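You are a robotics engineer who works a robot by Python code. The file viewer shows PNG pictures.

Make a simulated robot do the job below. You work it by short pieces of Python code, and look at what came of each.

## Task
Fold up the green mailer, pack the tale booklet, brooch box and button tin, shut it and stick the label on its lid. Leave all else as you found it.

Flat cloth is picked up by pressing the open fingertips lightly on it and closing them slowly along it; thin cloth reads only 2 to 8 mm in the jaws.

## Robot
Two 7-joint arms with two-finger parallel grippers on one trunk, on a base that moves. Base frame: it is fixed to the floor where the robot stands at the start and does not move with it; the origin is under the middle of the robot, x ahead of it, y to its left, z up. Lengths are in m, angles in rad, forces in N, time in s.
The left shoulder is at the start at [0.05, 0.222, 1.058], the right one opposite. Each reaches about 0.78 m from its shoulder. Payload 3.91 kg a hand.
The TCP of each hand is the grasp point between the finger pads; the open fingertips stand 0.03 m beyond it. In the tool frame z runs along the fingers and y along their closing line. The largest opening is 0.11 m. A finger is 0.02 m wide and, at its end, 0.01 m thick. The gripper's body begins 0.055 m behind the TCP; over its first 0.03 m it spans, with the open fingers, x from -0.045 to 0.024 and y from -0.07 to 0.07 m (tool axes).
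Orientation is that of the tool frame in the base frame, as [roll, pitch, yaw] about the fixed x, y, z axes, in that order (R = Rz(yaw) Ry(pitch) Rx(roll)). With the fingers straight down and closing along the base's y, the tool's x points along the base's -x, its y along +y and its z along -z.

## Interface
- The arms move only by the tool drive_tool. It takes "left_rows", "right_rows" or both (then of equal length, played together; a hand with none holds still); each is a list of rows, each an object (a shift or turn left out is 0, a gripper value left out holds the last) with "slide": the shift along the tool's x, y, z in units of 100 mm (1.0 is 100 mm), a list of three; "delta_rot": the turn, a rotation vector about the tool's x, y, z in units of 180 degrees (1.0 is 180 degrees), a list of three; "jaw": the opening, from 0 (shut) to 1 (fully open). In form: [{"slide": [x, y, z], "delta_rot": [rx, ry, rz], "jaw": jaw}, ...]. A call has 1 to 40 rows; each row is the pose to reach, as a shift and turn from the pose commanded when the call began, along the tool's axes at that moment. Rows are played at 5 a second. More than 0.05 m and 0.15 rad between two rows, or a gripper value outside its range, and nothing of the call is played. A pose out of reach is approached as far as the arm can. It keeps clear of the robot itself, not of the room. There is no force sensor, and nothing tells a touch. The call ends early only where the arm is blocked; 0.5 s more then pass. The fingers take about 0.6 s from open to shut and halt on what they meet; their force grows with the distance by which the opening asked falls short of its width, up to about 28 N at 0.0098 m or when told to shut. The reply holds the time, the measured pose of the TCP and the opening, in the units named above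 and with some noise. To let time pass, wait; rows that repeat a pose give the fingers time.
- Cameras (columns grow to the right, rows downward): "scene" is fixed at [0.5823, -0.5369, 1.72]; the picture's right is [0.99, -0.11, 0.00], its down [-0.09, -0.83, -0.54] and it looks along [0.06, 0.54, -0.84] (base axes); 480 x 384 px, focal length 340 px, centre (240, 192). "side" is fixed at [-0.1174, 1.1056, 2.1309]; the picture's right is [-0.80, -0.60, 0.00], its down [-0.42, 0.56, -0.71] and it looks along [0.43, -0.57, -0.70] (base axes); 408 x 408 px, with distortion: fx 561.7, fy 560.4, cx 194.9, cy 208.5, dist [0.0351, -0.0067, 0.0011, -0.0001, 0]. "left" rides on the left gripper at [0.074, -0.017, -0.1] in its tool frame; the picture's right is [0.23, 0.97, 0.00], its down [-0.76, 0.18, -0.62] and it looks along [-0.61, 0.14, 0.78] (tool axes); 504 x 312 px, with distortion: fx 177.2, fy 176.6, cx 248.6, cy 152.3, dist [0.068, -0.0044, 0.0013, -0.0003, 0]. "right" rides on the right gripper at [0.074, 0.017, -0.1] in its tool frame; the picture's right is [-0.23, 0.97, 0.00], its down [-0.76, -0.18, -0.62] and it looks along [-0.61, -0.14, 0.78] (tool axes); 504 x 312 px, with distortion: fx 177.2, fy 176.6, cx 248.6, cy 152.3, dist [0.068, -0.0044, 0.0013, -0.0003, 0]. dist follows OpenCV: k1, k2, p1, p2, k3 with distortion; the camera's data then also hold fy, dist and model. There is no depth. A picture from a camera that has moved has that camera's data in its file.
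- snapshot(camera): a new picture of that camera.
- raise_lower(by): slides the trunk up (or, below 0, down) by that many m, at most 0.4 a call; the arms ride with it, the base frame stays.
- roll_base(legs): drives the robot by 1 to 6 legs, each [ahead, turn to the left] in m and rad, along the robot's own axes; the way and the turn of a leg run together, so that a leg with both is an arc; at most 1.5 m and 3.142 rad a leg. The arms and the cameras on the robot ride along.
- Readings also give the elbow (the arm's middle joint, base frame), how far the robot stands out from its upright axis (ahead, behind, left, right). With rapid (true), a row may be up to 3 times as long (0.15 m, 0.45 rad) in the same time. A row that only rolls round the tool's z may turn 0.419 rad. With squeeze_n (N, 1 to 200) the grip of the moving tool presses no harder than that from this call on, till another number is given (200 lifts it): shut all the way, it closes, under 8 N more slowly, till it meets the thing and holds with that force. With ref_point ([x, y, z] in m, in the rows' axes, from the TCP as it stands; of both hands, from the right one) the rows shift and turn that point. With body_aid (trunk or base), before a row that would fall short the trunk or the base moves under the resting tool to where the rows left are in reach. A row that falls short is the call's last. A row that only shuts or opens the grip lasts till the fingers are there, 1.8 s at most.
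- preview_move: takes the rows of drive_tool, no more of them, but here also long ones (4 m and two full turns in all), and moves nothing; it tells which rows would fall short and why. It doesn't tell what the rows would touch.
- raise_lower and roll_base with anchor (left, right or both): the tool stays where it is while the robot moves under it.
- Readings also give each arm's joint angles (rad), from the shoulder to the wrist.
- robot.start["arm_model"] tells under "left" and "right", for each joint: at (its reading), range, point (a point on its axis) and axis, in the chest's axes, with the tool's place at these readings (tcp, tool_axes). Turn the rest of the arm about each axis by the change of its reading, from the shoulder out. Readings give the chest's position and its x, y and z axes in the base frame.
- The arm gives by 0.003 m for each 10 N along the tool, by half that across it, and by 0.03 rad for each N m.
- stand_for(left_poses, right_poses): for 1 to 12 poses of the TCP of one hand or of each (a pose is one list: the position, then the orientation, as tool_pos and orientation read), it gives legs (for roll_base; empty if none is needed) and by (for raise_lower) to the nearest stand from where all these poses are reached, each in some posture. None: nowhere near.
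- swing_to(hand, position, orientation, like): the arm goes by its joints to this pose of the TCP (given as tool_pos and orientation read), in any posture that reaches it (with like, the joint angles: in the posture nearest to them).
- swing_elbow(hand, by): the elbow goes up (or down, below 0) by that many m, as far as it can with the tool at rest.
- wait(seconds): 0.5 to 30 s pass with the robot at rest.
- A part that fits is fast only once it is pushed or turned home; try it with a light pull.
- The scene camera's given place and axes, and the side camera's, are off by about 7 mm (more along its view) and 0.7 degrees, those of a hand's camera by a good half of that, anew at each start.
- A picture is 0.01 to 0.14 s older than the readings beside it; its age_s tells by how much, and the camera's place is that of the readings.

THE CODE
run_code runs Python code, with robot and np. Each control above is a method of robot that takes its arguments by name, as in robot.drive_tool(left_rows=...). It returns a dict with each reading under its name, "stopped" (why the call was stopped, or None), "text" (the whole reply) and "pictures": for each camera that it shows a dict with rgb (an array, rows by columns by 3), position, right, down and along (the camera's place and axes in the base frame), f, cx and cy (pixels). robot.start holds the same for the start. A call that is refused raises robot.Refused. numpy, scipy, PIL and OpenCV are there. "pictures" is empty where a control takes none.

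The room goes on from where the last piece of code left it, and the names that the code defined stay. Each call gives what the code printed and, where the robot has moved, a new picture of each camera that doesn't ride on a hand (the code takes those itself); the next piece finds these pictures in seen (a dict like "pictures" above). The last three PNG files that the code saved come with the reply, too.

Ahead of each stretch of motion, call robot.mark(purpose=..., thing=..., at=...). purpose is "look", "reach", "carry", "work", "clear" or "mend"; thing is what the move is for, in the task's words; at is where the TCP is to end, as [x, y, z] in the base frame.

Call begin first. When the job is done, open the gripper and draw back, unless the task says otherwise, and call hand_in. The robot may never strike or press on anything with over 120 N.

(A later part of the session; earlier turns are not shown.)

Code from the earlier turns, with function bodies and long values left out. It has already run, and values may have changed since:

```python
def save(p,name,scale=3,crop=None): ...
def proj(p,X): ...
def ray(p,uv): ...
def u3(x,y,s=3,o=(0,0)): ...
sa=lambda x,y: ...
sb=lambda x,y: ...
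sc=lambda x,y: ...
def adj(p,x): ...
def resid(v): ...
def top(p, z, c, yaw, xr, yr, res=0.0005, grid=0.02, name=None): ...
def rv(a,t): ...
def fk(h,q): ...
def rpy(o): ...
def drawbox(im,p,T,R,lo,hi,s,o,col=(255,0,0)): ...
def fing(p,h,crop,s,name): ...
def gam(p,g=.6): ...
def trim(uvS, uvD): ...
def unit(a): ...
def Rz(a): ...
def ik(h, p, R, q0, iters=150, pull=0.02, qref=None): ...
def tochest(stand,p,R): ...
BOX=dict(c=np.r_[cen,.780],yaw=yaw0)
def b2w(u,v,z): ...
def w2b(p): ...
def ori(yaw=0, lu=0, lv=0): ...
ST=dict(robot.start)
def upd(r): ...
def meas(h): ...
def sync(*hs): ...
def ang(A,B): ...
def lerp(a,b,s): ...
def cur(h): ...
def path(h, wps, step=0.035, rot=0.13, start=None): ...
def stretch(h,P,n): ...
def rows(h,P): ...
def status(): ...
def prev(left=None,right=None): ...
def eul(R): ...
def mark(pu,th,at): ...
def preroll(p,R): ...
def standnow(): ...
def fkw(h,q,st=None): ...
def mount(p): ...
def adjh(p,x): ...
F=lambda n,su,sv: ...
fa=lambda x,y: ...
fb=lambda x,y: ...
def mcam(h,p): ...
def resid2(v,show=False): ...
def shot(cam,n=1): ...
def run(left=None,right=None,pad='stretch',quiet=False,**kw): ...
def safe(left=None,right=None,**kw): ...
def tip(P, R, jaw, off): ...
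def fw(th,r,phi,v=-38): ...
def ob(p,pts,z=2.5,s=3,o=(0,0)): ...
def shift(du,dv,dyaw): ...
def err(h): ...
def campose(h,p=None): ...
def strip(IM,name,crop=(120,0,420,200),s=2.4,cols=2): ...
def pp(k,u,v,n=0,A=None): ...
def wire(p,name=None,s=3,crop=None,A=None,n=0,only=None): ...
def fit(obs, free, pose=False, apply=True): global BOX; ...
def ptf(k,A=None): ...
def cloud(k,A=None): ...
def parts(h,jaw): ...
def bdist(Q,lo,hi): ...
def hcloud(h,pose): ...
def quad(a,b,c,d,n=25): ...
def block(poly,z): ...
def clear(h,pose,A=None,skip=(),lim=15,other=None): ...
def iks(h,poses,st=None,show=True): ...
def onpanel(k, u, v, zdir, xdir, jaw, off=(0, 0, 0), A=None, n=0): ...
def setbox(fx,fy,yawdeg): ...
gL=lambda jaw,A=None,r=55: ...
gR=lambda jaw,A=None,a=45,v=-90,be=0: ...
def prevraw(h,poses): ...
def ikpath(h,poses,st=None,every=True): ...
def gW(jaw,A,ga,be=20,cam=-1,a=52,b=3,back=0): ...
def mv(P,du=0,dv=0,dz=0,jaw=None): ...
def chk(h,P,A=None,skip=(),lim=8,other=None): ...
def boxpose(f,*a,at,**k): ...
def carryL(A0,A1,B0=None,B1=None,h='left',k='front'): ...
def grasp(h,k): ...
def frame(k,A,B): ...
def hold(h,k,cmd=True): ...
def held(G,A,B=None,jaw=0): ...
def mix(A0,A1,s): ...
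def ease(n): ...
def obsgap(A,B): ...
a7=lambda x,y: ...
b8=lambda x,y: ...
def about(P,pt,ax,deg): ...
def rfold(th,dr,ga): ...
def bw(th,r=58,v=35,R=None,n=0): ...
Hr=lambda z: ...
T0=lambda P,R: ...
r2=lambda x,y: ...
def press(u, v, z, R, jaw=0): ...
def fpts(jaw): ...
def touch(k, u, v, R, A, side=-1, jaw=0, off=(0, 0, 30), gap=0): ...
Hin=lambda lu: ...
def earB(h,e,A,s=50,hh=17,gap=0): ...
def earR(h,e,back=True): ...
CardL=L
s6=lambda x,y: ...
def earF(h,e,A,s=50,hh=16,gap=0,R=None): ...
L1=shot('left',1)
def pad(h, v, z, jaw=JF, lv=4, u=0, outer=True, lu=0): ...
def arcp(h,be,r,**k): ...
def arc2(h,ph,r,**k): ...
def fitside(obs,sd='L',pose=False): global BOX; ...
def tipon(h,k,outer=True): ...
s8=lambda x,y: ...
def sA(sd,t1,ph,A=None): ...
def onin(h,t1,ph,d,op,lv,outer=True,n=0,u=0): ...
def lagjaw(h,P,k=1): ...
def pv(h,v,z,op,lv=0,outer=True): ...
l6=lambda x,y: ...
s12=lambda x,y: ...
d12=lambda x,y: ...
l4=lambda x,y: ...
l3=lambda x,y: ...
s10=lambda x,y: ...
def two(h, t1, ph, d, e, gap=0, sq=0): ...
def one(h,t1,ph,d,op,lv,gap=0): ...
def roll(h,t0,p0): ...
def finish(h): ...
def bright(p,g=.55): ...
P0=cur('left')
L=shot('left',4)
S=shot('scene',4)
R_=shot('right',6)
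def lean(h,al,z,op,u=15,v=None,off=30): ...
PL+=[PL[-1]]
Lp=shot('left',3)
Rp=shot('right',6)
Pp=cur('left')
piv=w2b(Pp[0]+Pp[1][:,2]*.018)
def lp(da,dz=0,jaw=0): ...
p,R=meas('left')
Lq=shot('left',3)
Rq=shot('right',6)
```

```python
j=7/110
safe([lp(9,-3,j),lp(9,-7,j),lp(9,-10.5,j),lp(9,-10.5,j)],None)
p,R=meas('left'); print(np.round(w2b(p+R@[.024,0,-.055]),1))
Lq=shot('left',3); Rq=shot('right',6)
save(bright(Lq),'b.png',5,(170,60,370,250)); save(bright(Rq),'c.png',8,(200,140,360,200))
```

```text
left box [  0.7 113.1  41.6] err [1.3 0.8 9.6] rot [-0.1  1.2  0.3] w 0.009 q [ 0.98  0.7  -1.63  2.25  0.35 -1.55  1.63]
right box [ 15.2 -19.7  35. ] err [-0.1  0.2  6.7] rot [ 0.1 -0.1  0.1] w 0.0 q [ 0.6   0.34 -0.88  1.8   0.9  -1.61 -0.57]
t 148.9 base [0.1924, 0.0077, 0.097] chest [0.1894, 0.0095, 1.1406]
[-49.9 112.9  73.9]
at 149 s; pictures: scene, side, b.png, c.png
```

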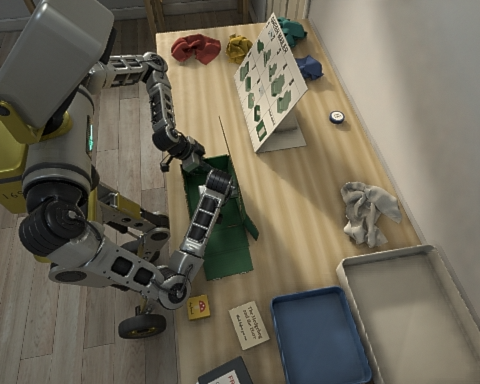

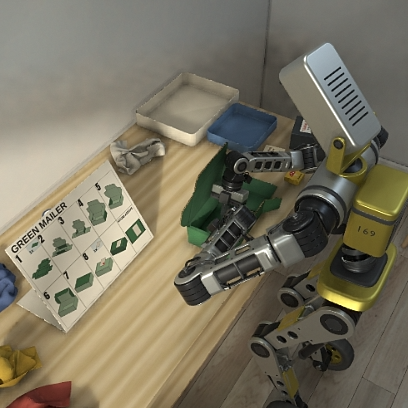

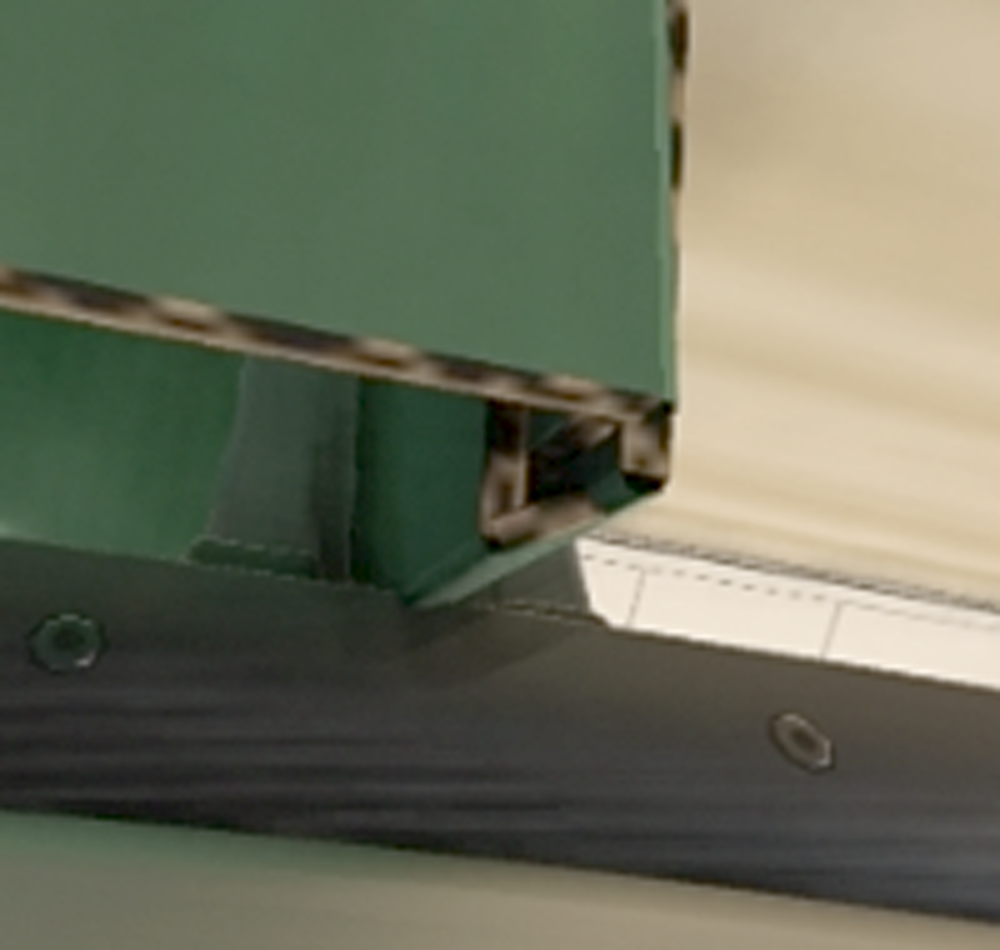

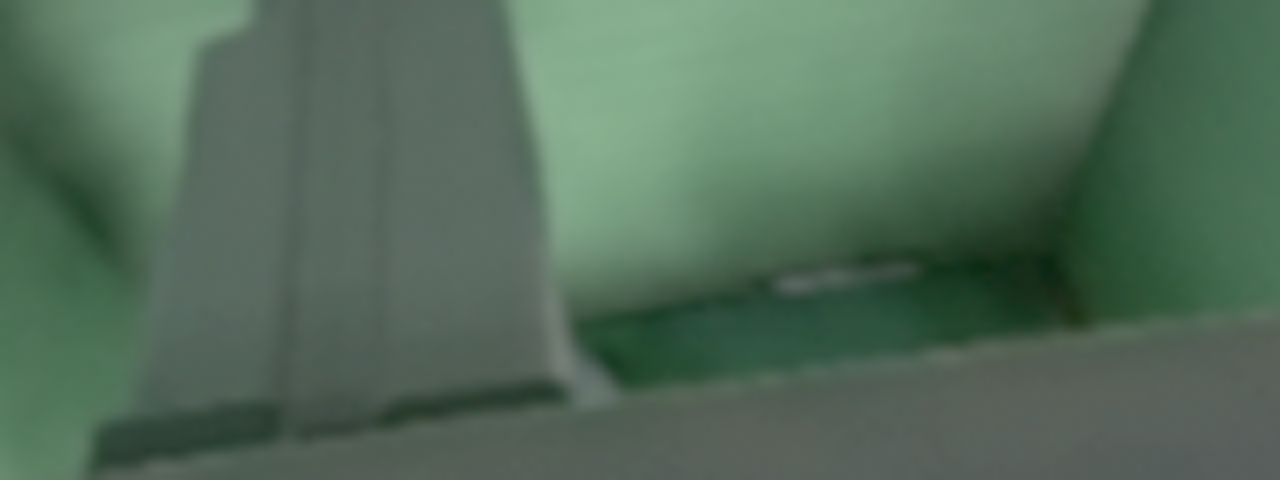

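```python
def onu(p,uv,u):
    o=w2b(p['position']); out=[]
    for x in uv:
        d=ray(p,x)[0]@Rz(BOX['yaw']); out.append(o+d*(u-o[0])/d[0])
    return np.round(out,1)
save(bright(Lq),'b.png',14,(245,125,320,190))
save(bright(Lp),'a.png',12,(255,60,330,135))
print(w2b(Lq['position']),w2b(Rq['position']))
r8=lambda x,y:u3(x,y,8,(200,140))
save(bright(Rq,.45),'c.png',22,(285,160,340,188))
for k in [(-39,108.8,3),(-27,108.8,3),(-52,108.8,3),(-39,107,3),(-39,107,6),(-73.5,113.5,3)]: print(k,np.round((proj(Rq,b2w(*k))[0]-[285,160]+.5)*22))
```

```text
[-111.2638   98.223    85.8589] [  -4.7682 -126.5945  100.1304]
(-39, 108.8, 3) [443. 318.]
(-27, 108.8, 3) [246. 348.]
(-52, 108.8, 3) [662. 285.]
(-39, 107, 3) [445. 306.]
(-39, 107, 6) [457. 351.]
(-73.5, 113.5, 3) [1021.  262.]
at 149 s; pictures: b.png, a.png, c.png
```

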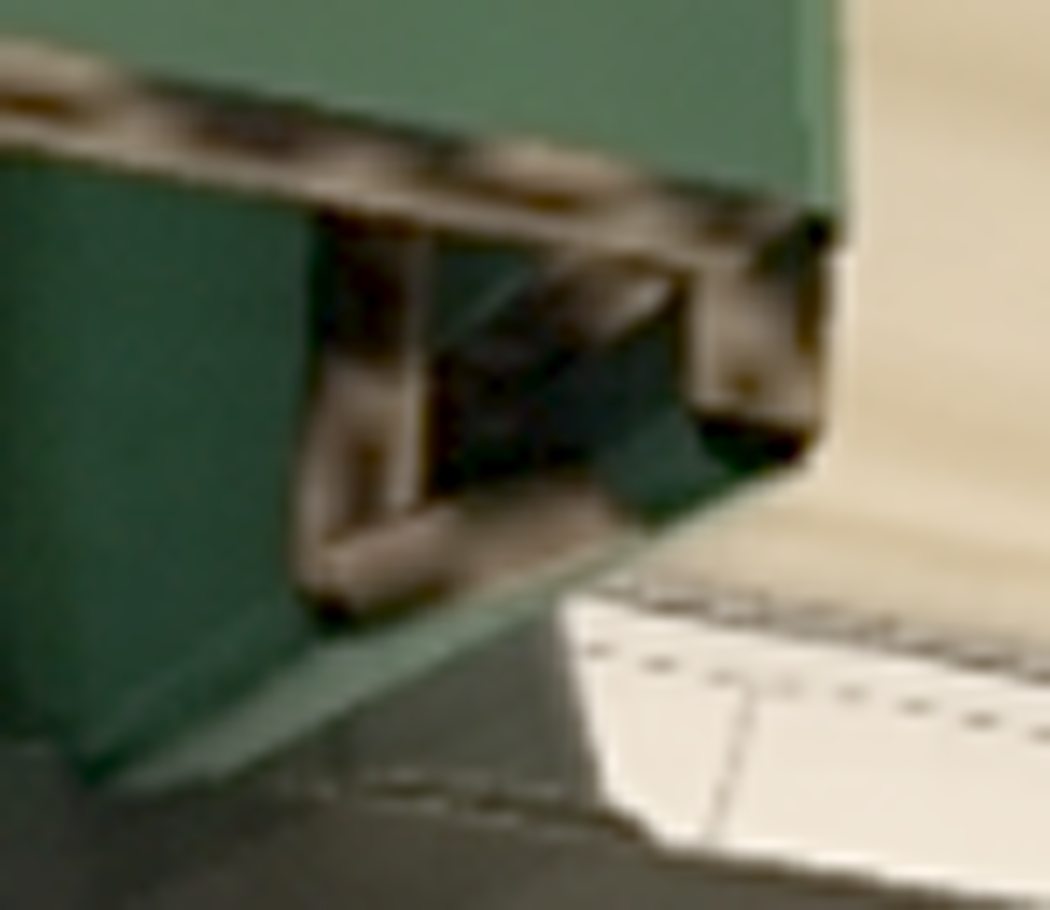

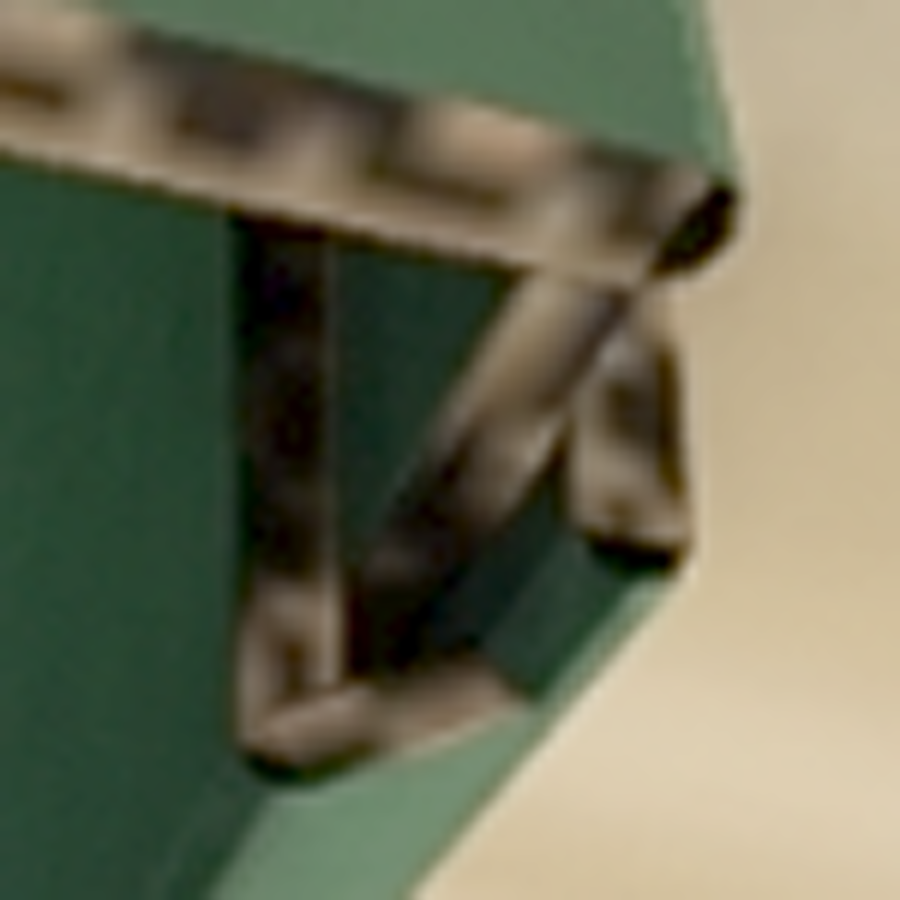

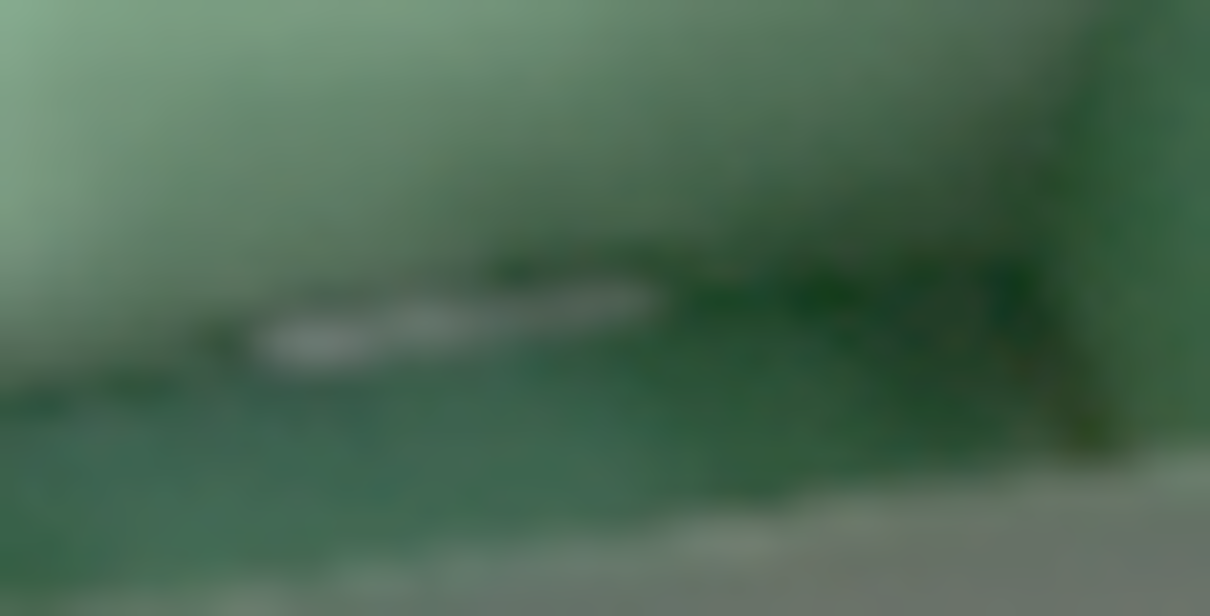

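```python
q14=lambda x,y:u3(x,y,14,(245,125)); p12=lambda x,y:u3(x,y,12,(255,60))
print('pressed',onu(Lq,[q14(308,565),q14(345,612),q14(640,528),q14(600,478),q14(308,300),q14(428,300),q14(428,490)],-71).tolist())
print(onu(Lq,[q14(690,410),q14(826,432),q14(692,290),q14(830,290)],-75).tolist())
print('before',onu(Lp,[p12(250,735),p12(310,775),p12(532,700),p12(478,650),p12(236,300),p12(328,300),p12(343,670)],-71).tolist())
print(onu(Lp,[p12(575,525),p12(690,548),p12(570,430),p12(682,380)],-75).tolist())
save(bright(Lq),'b.png',3)
```

```text
pressed [[-71.0, 109.3, 75.0], [-71.0, 110.0, 75.7], [-71.0, 115.3, 73.3], [-71.0, 114.5, 72.5], [-71.0, 108.9, 70.1], [-71.0, 111.1, 69.7], [-71.0, 111.3, 73.2]]
[[-75.0, 114.3, 72.4], [-75.0, 116.7, 72.3], [-75.0, 114.3, 70.3], [-75.0, 116.7, 69.8]]
before [[-71.0, 110.3, 75.2], [-71.0, 111.5, 75.9], [-71.0, 116.2, 73.0], [-71.0, 115.1, 72.0], [-71.0, 109.7, 63.9], [-71.0, 111.8, 63.3], [-71.0, 112.2, 73.2]]
[[-75.0, 115.1, 72.1], [-75.0, 117.4, 72.1], [-75.0, 115.1, 69.8], [-75.0, 117.5, 67.9]]
at 149 s; pictures: b.png
```

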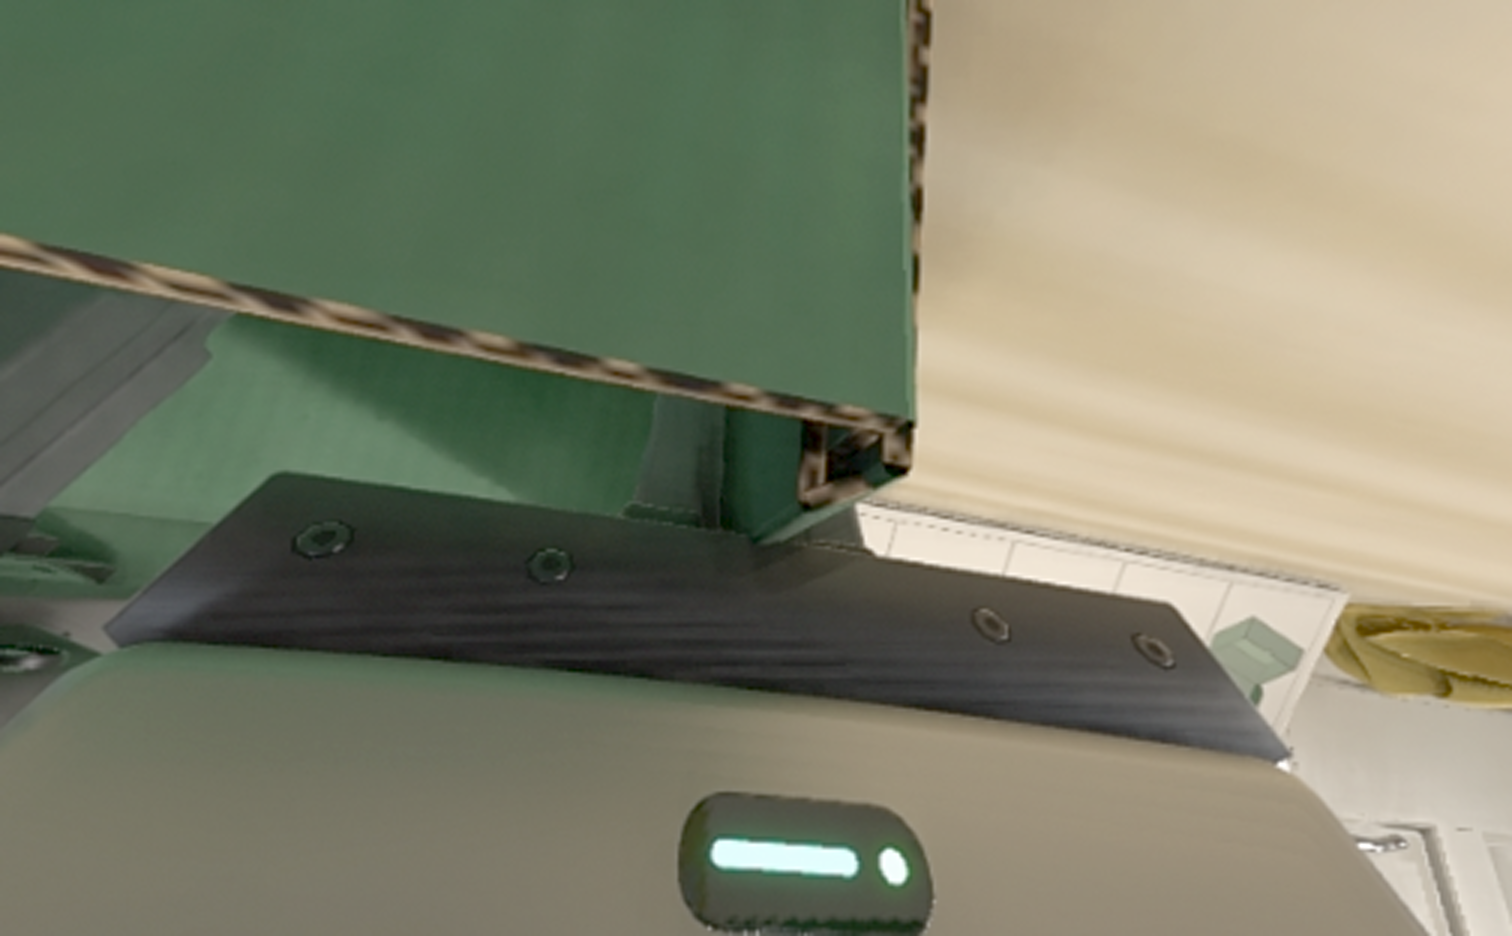

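```python
save(bright(L1),'a.png',12,(270,95,340,165))
save(bright(CardL),'b.png',10,(105,85,195,125))
```

```text
at 149 s; pictures: a.png, b.png
```

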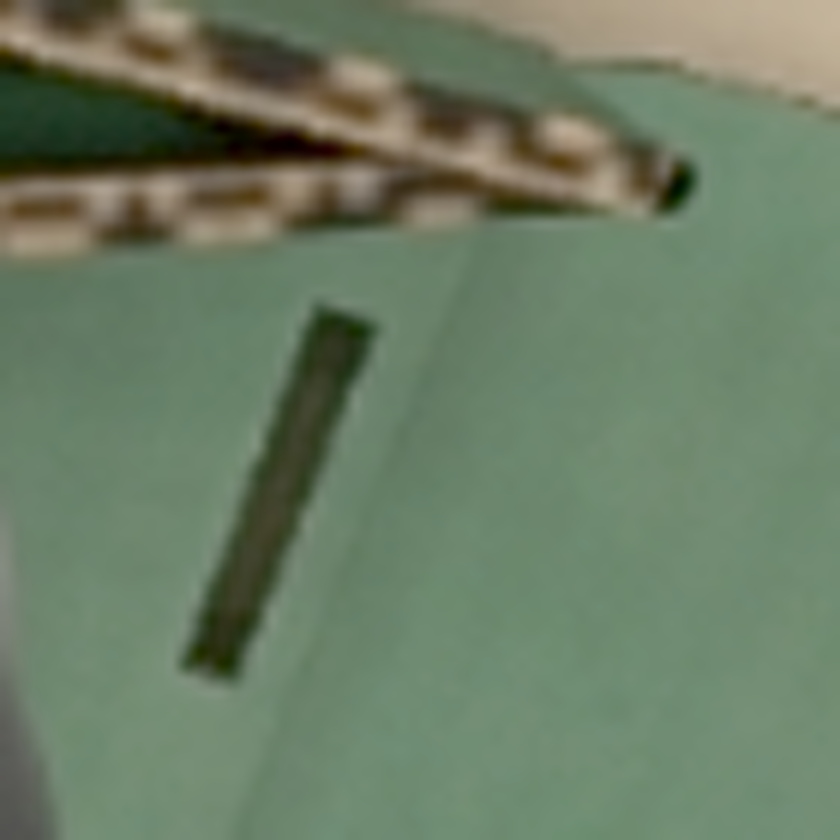

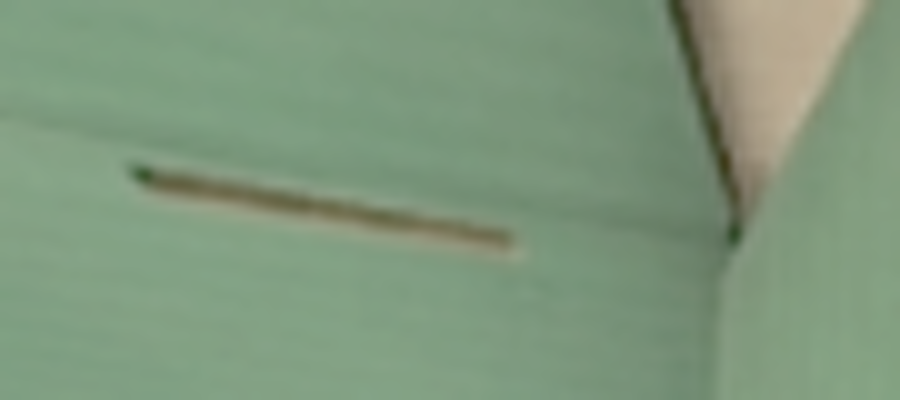

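```python
print(ob(L1,[(320,302),(380,322),(182,667),(236,686),(465,260),(345,550),(240,820)],2.6,12,(270,95)))
```

```text
[[-55.5 108.6   2.6]
 [-55.3 112.9   2.6]
 [-25.3 108.6   2.6]
 [-25.2 112.9   2.6]
 [-61.  116.6   2.6]
 [-38.5 116.6   2.6]
 [-14.1 117.    2.6]]
at 149 s; pictures: none, as the robot has not moved
```

```python
safe([lp(9,-8,0),lp(9,-8,0)],None,quiet=True); print(err('left'),ST['left_grip_width'])
safe([lp(9,-11,0),lp(9,-14,0),lp(9,-16.5,0),lp(9,-16.5,0)],None,squeeze_n=13)
p,R=meas('left'); print(np.round(w2b(p+R@[.024,0,-.055]),1))
Lr=shot('left',3); Rr_=shot('right',6)
save(bright(Lr),'b.png',14,(245,125,320,200)); save(bright(Rr_),'c.png',8,(200,140,360,200))
```

```text
(array([1.3, 0.8, 7. ]), array([-0.03,  1.14,  0.23])) 0.0086
left box [  0.8 113.   41.2] err [ 1.3  0.7 15.2] rot [0.1 1.  0.4] w 0.0089 q [ 1.    0.7  -1.64  2.25  0.36 -1.55  1.64]
right box [ 15.1 -19.8  35. ] err [-0.2  0.1  6.7] rot [ 0.1 -0.2 -0. ] w 0.0 q [ 0.61  0.34 -0.88  1.8   0.9  -1.61 -0.57]
t 150.4 base [0.1923, 0.0076, 0.097] chest [0.1897, 0.0083, 1.1388]
[-49.9 112.5  73.4]
at 151 s; pictures: scene, side, b.png, c.png
```

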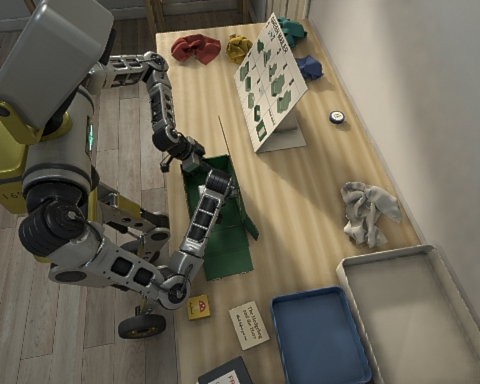

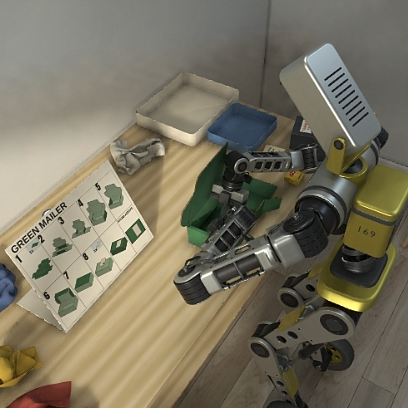

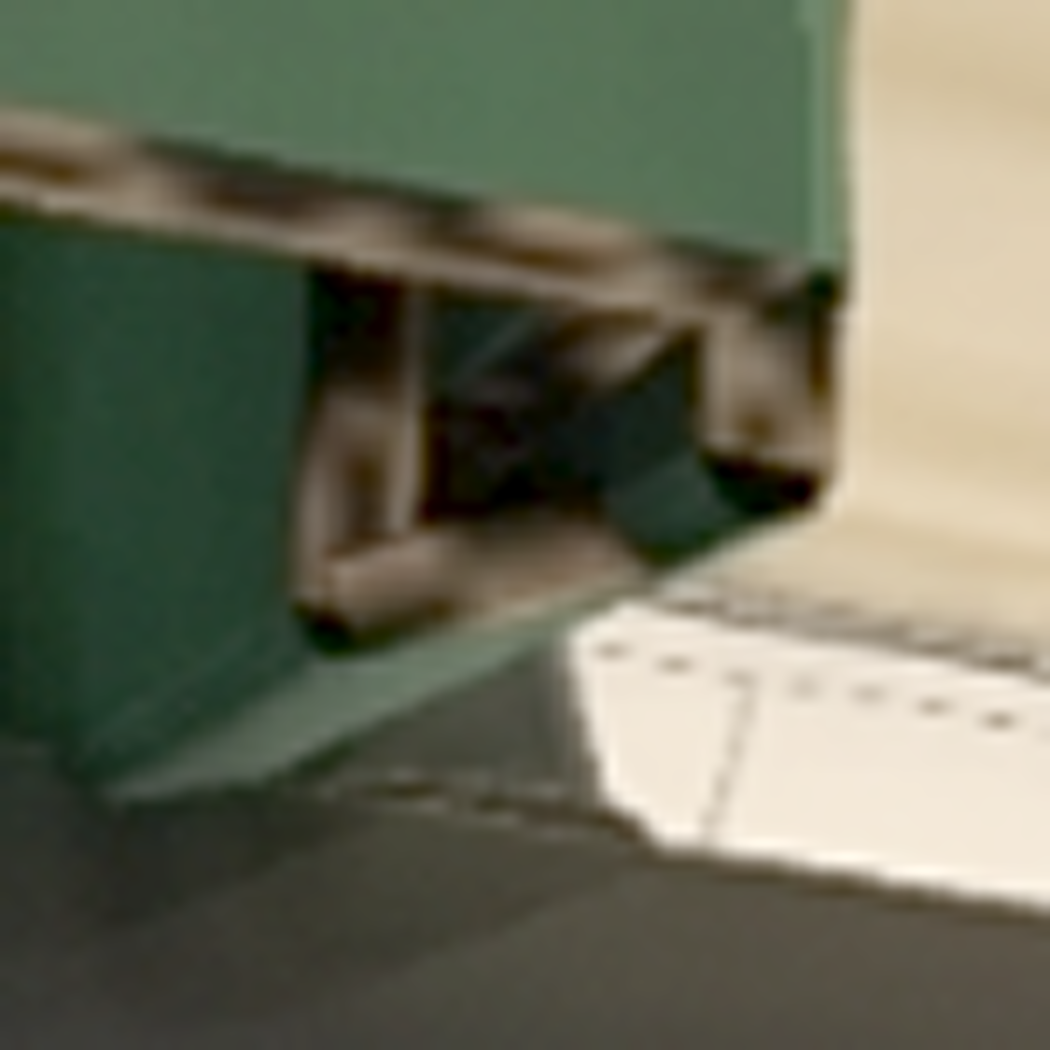

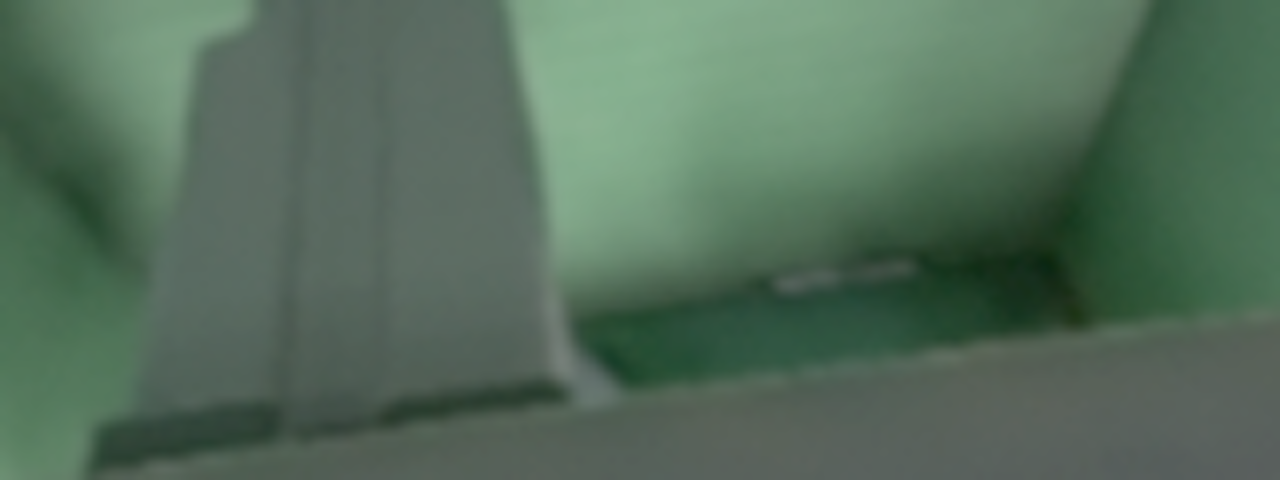

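```python
j=15/110
safe([lp(9,-16.5,j),lp(9,-16.5,j),lp(9,-16.5,j)],None,squeeze_n=200)
p,R=meas('left'); print(np.round(w2b(p+R@[.024,0,-.055]),1))
Lr=shot('left',3); Rr_=shot('right',6)
save(bright(Lr),'b.png',10,(225,115,330,215)); save(bright(Rr_),'c.png',8,(200,140,360,200))
```

```text
left box [ -0.2 110.7  38.9] err [ 0.3 -1.6 12.9] rot [-0.7  1.7 -0.2] w 0.0151 q [ 0.99  0.7  -1.64  2.24  0.37 -1.52  1.64]
right box [ 15.1 -19.8  35. ] err [-0.2  0.1  6.7] rot [ 0.1 -0.2 -0. ] w 0.0 q [ 0.61  0.34 -0.88  1.81  0.9  -1.61 -0.57]
t 151.7 base [0.1924, 0.0076, 0.097] chest [0.1901, 0.0084, 1.1386]
[-50.5 111.2  71.7]
at 152 s; pictures: scene, side, b.png, c.png
```

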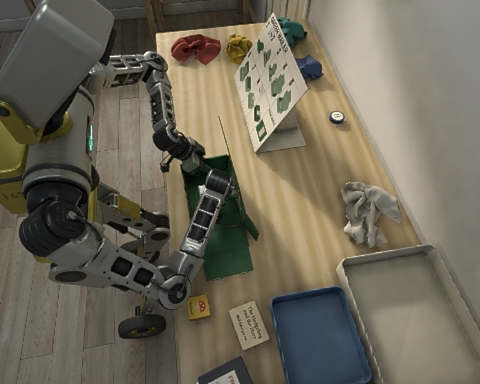

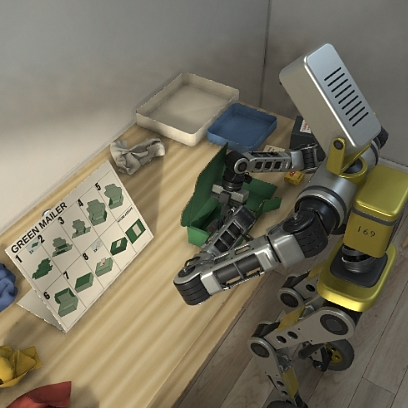

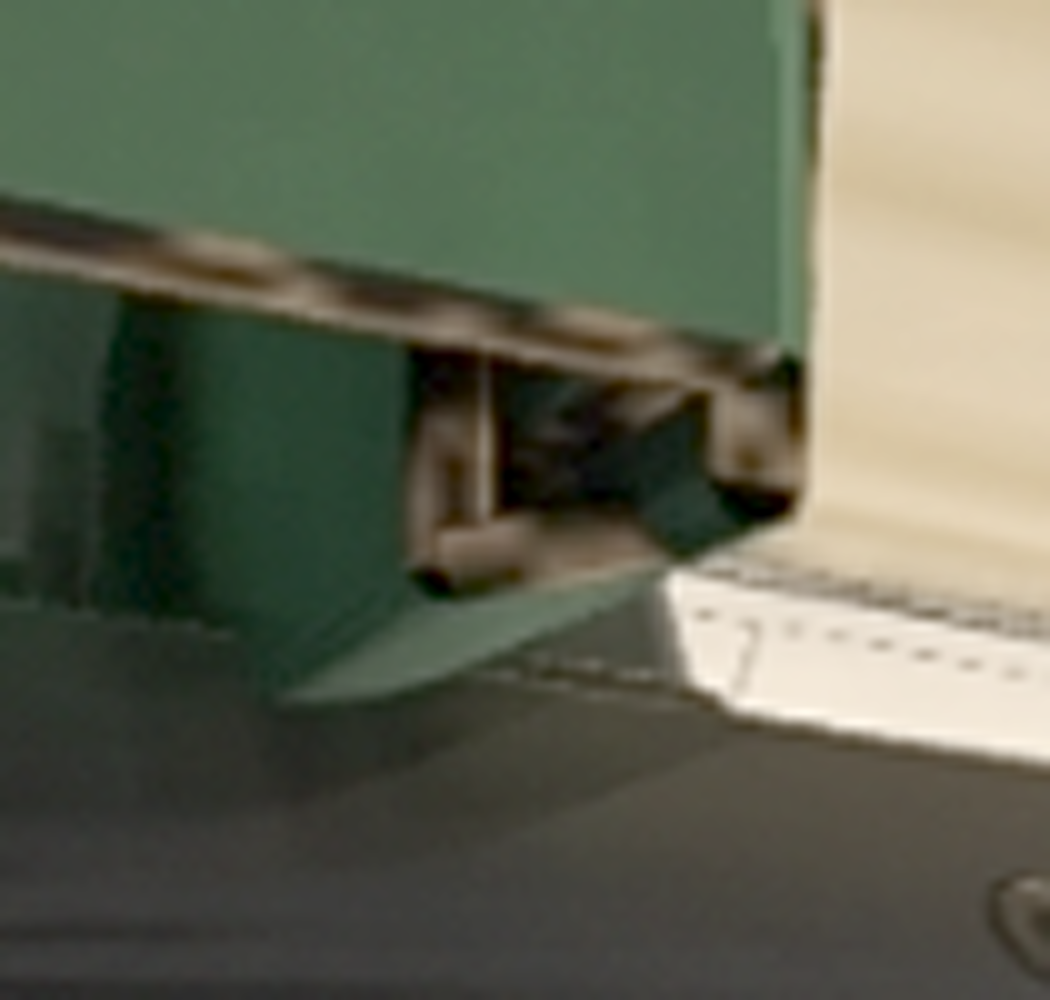

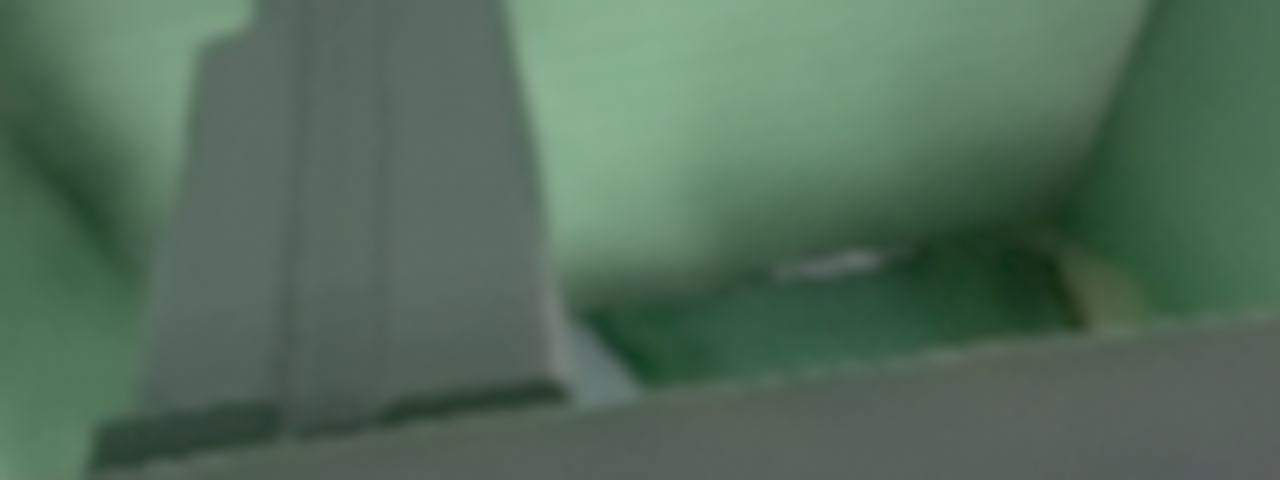

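```python
def onu2(p):
    save(bright(p),'b.png',10,(225,115,330,215))
safe([lp(9,-16.5,0)]*3,None,quiet=True); print(err('left'),ST['left_grip_width'])
La=shot('left',2); Ra=shot('right',4)
safe([lp(9,-19,0),lp(9,-21.5,0),lp(9,-23,0),lp(9,-23,0)],None,squeeze_n=8)
p,R=meas('left'); print(np.round(w2b(p+R@[.024,0,-.055]),1))
Lr=shot('left',3); Rr_=shot('right',6)
strip([bright(La),bright(Lr)],'b.png',crop=(225,115,330,215),s=7); strip([bright(Ra),bright(Rr_)],'c.png',crop=(200,140,360,200),s=7,cols=1)
```

```text
(array([ 0.4, -0.8, 12.9]), array([-0.03,  1.71,  0.4 ])) 0.0094
left box [ -0.1 111.6  38.4] err [ 0.5 -0.7 18.9] rot [0.1 1.8 0.5] w 0.0095 q [ 0.99  0.7  -1.64  2.24  0.37 -1.54  1.64]
right box [ 15.  -19.8  35. ] err [-0.3  0.2  6.7] rot [ 0.2 -0.4 -0. ] w 0.0 q [ 0.61  0.34 -0.88  1.8   0.9  -1.61 -0.57]
t 153.6 base [0.1923, 0.0077, 0.097] chest [0.1892, 0.0082, 1.1388]
[-50.3 111.1  71.3]
at 154 s; pictures: scene, side, b.png, c.png
```

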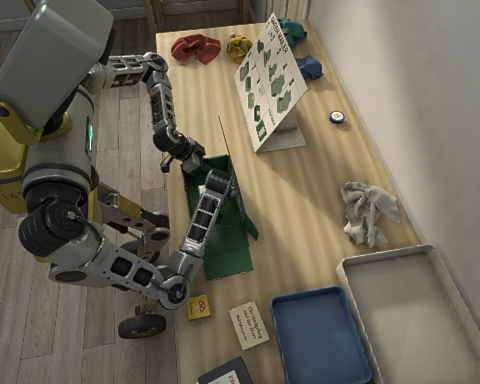

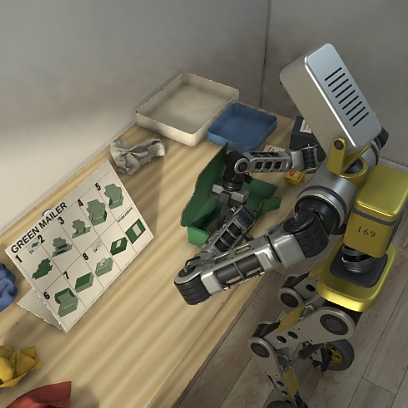

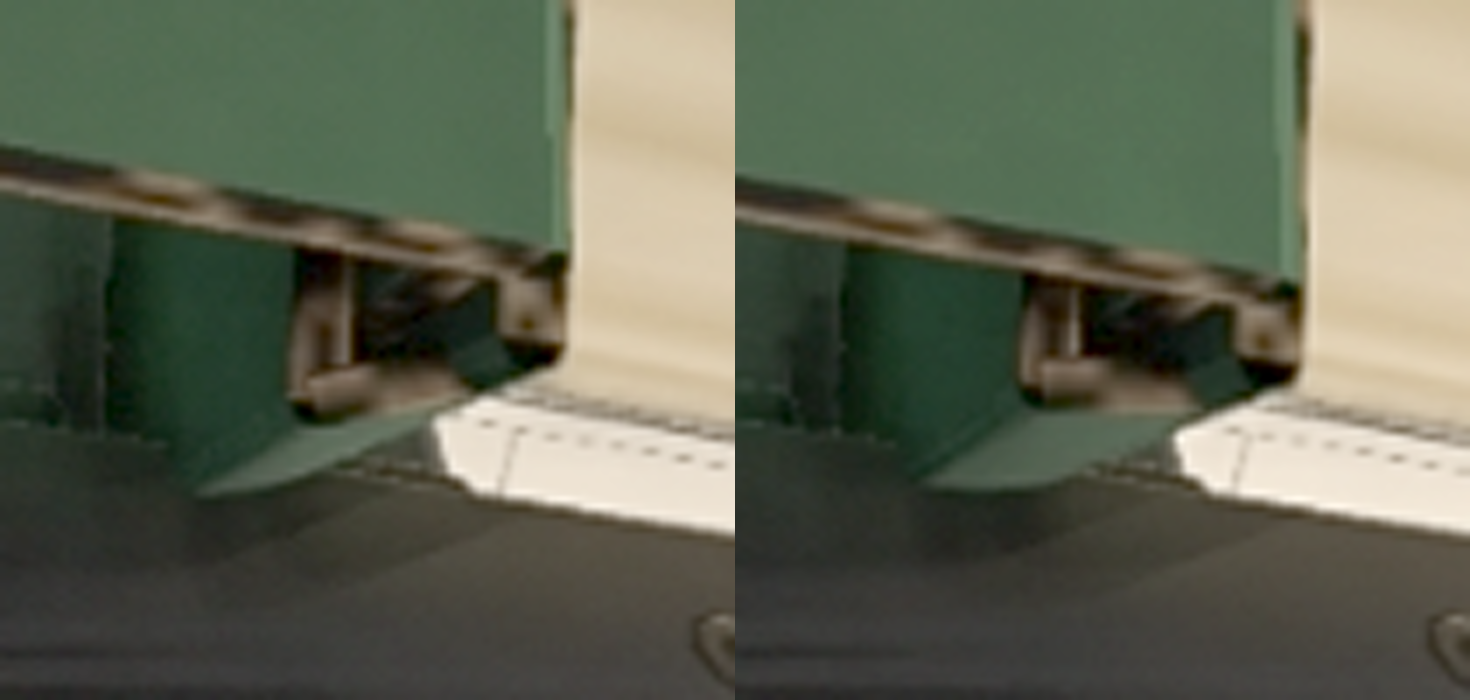

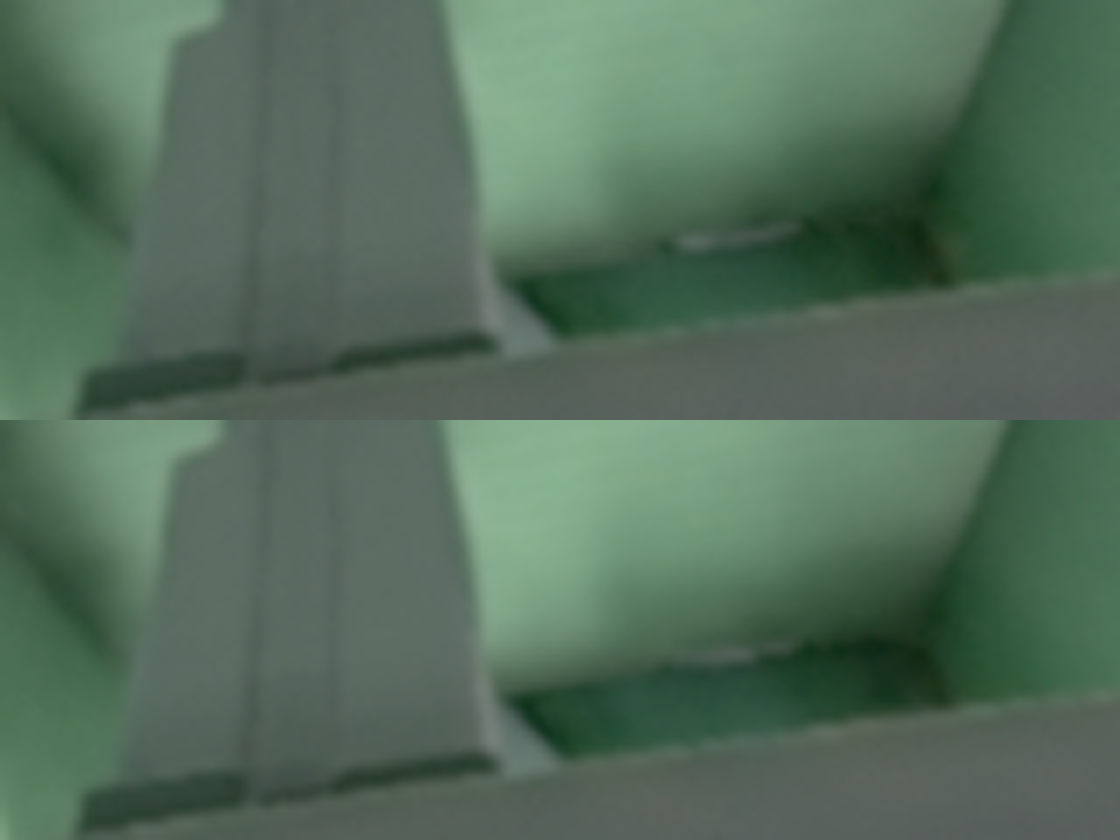

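```python
def tilt(p,a,b,s=7,o=(225,115)):
    X=onu(p,[u3(*a,s,o),u3(*b,s,o)],-71); d=X[0]-X[1]; print(X.tolist(),'tilt %.0f'%np.degrees(np.arctan2(d[2],abs(d[1]))))
tilt(La,(325,418),(470,390)); tilt(Lr,(1060-735,408),(1205-735,412))
j=18/110
safe([lp(9,-22,j),lp(9,-22,j),lp(9,-22,j)],None,squeeze_n=200)
La=shot('left',2); Ra=shot('right',6)
strip([bright(Lr),bright(La)],'b.png',crop=(225,115,330,215),s=7); strip([bright(Rr_),bright(Ra)],'c.png',crop=(200,140,360,200),s=7,cols=1)
```

```text
[[-71.0, 108.3, 74.6], [-71.0, 113.3, 72.8]] tilt 20
[[-71.0, 110.4, 73.3], [-71.0, 115.8, 72.6]] tilt 7
left box [ -0.4 111.1  39.2] err [ 0.2 -1.2 18.7] rot [-0.8  2.1 -0.4] w 0.0176 q [ 0.99  0.7  -1.64  2.24  0.38 -1.52  1.63]
right box [ 15.  -19.8  35. ] err [-0.3  0.2  6.7] rot [ 0.2 -0.4 -0. ] w 0.0 q [ 0.61  0.34 -0.88  1.81  0.9  -1.61 -0.57]
t 155.0 base [0.1924, 0.0076, 0.097] chest [0.1898, 0.0084, 1.1386]
at 155 s; pictures: scene, side, b.png, c.png
```

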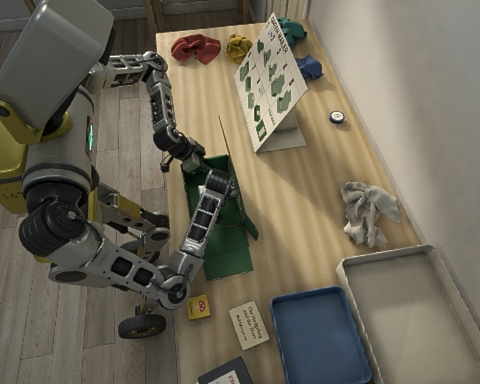

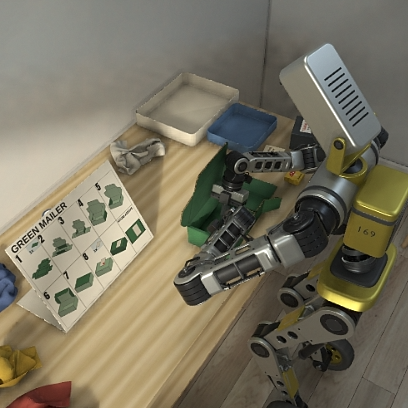

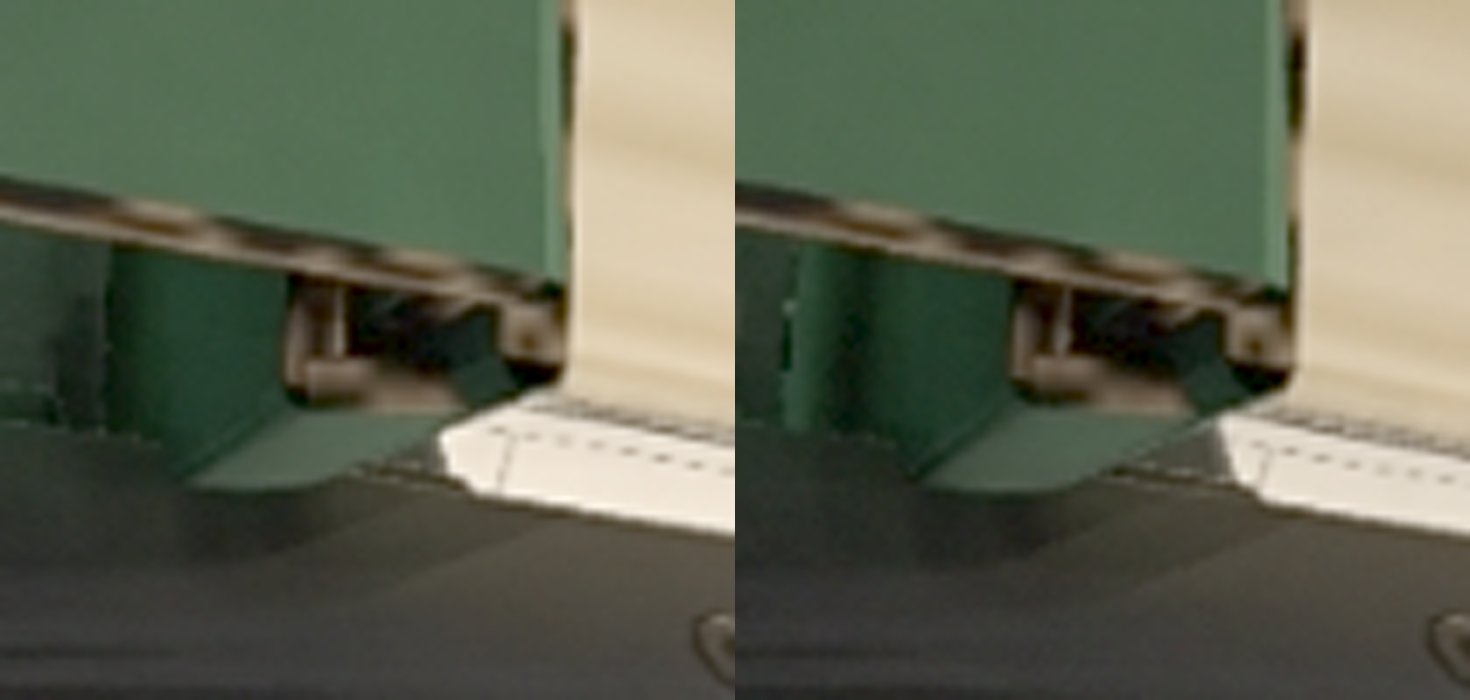

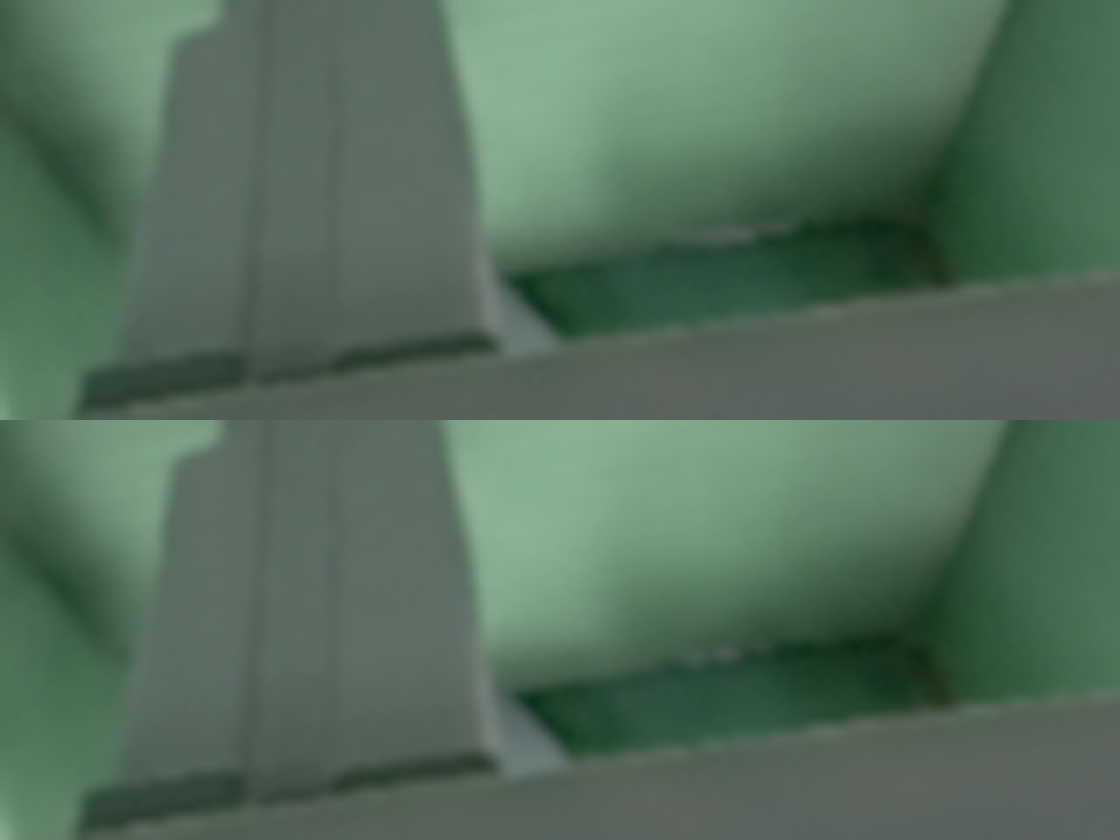

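```python
safe([lp(9,-15,j),lp(9,-8,j),lp(9,-1,j),lp(9,5,j)],None)
La2=shot('left',2); Ra2=shot('right',6)
strip([bright(La),bright(La2)],'b.png',crop=(225,85,330,215),s=7); strip([bright(Ra),bright(Ra2)],'c.png',crop=(200,140,360,200),s=7,cols=1)
```

```text
left box [ -1.3 110.5  47.9] err [-0.7 -1.8  0.4] rot [0.1 0.2 0. ] w 0.0176 q [ 0.99  0.7  -1.64  2.27  0.34 -1.57  1.64]
right box [ 15.2 -19.8  35. ] err [-0.1  0.1  6.7] rot [ 0.1 -0.   0. ] w 0.0 q [ 0.61  0.34 -0.88  1.81  0.9  -1.62 -0.56]
t 156.2 base [0.1923, 0.0076, 0.097] chest [0.1905, 0.0082, 1.1388]
at 156 s; pictures: scene, side, b.png, c.png
```

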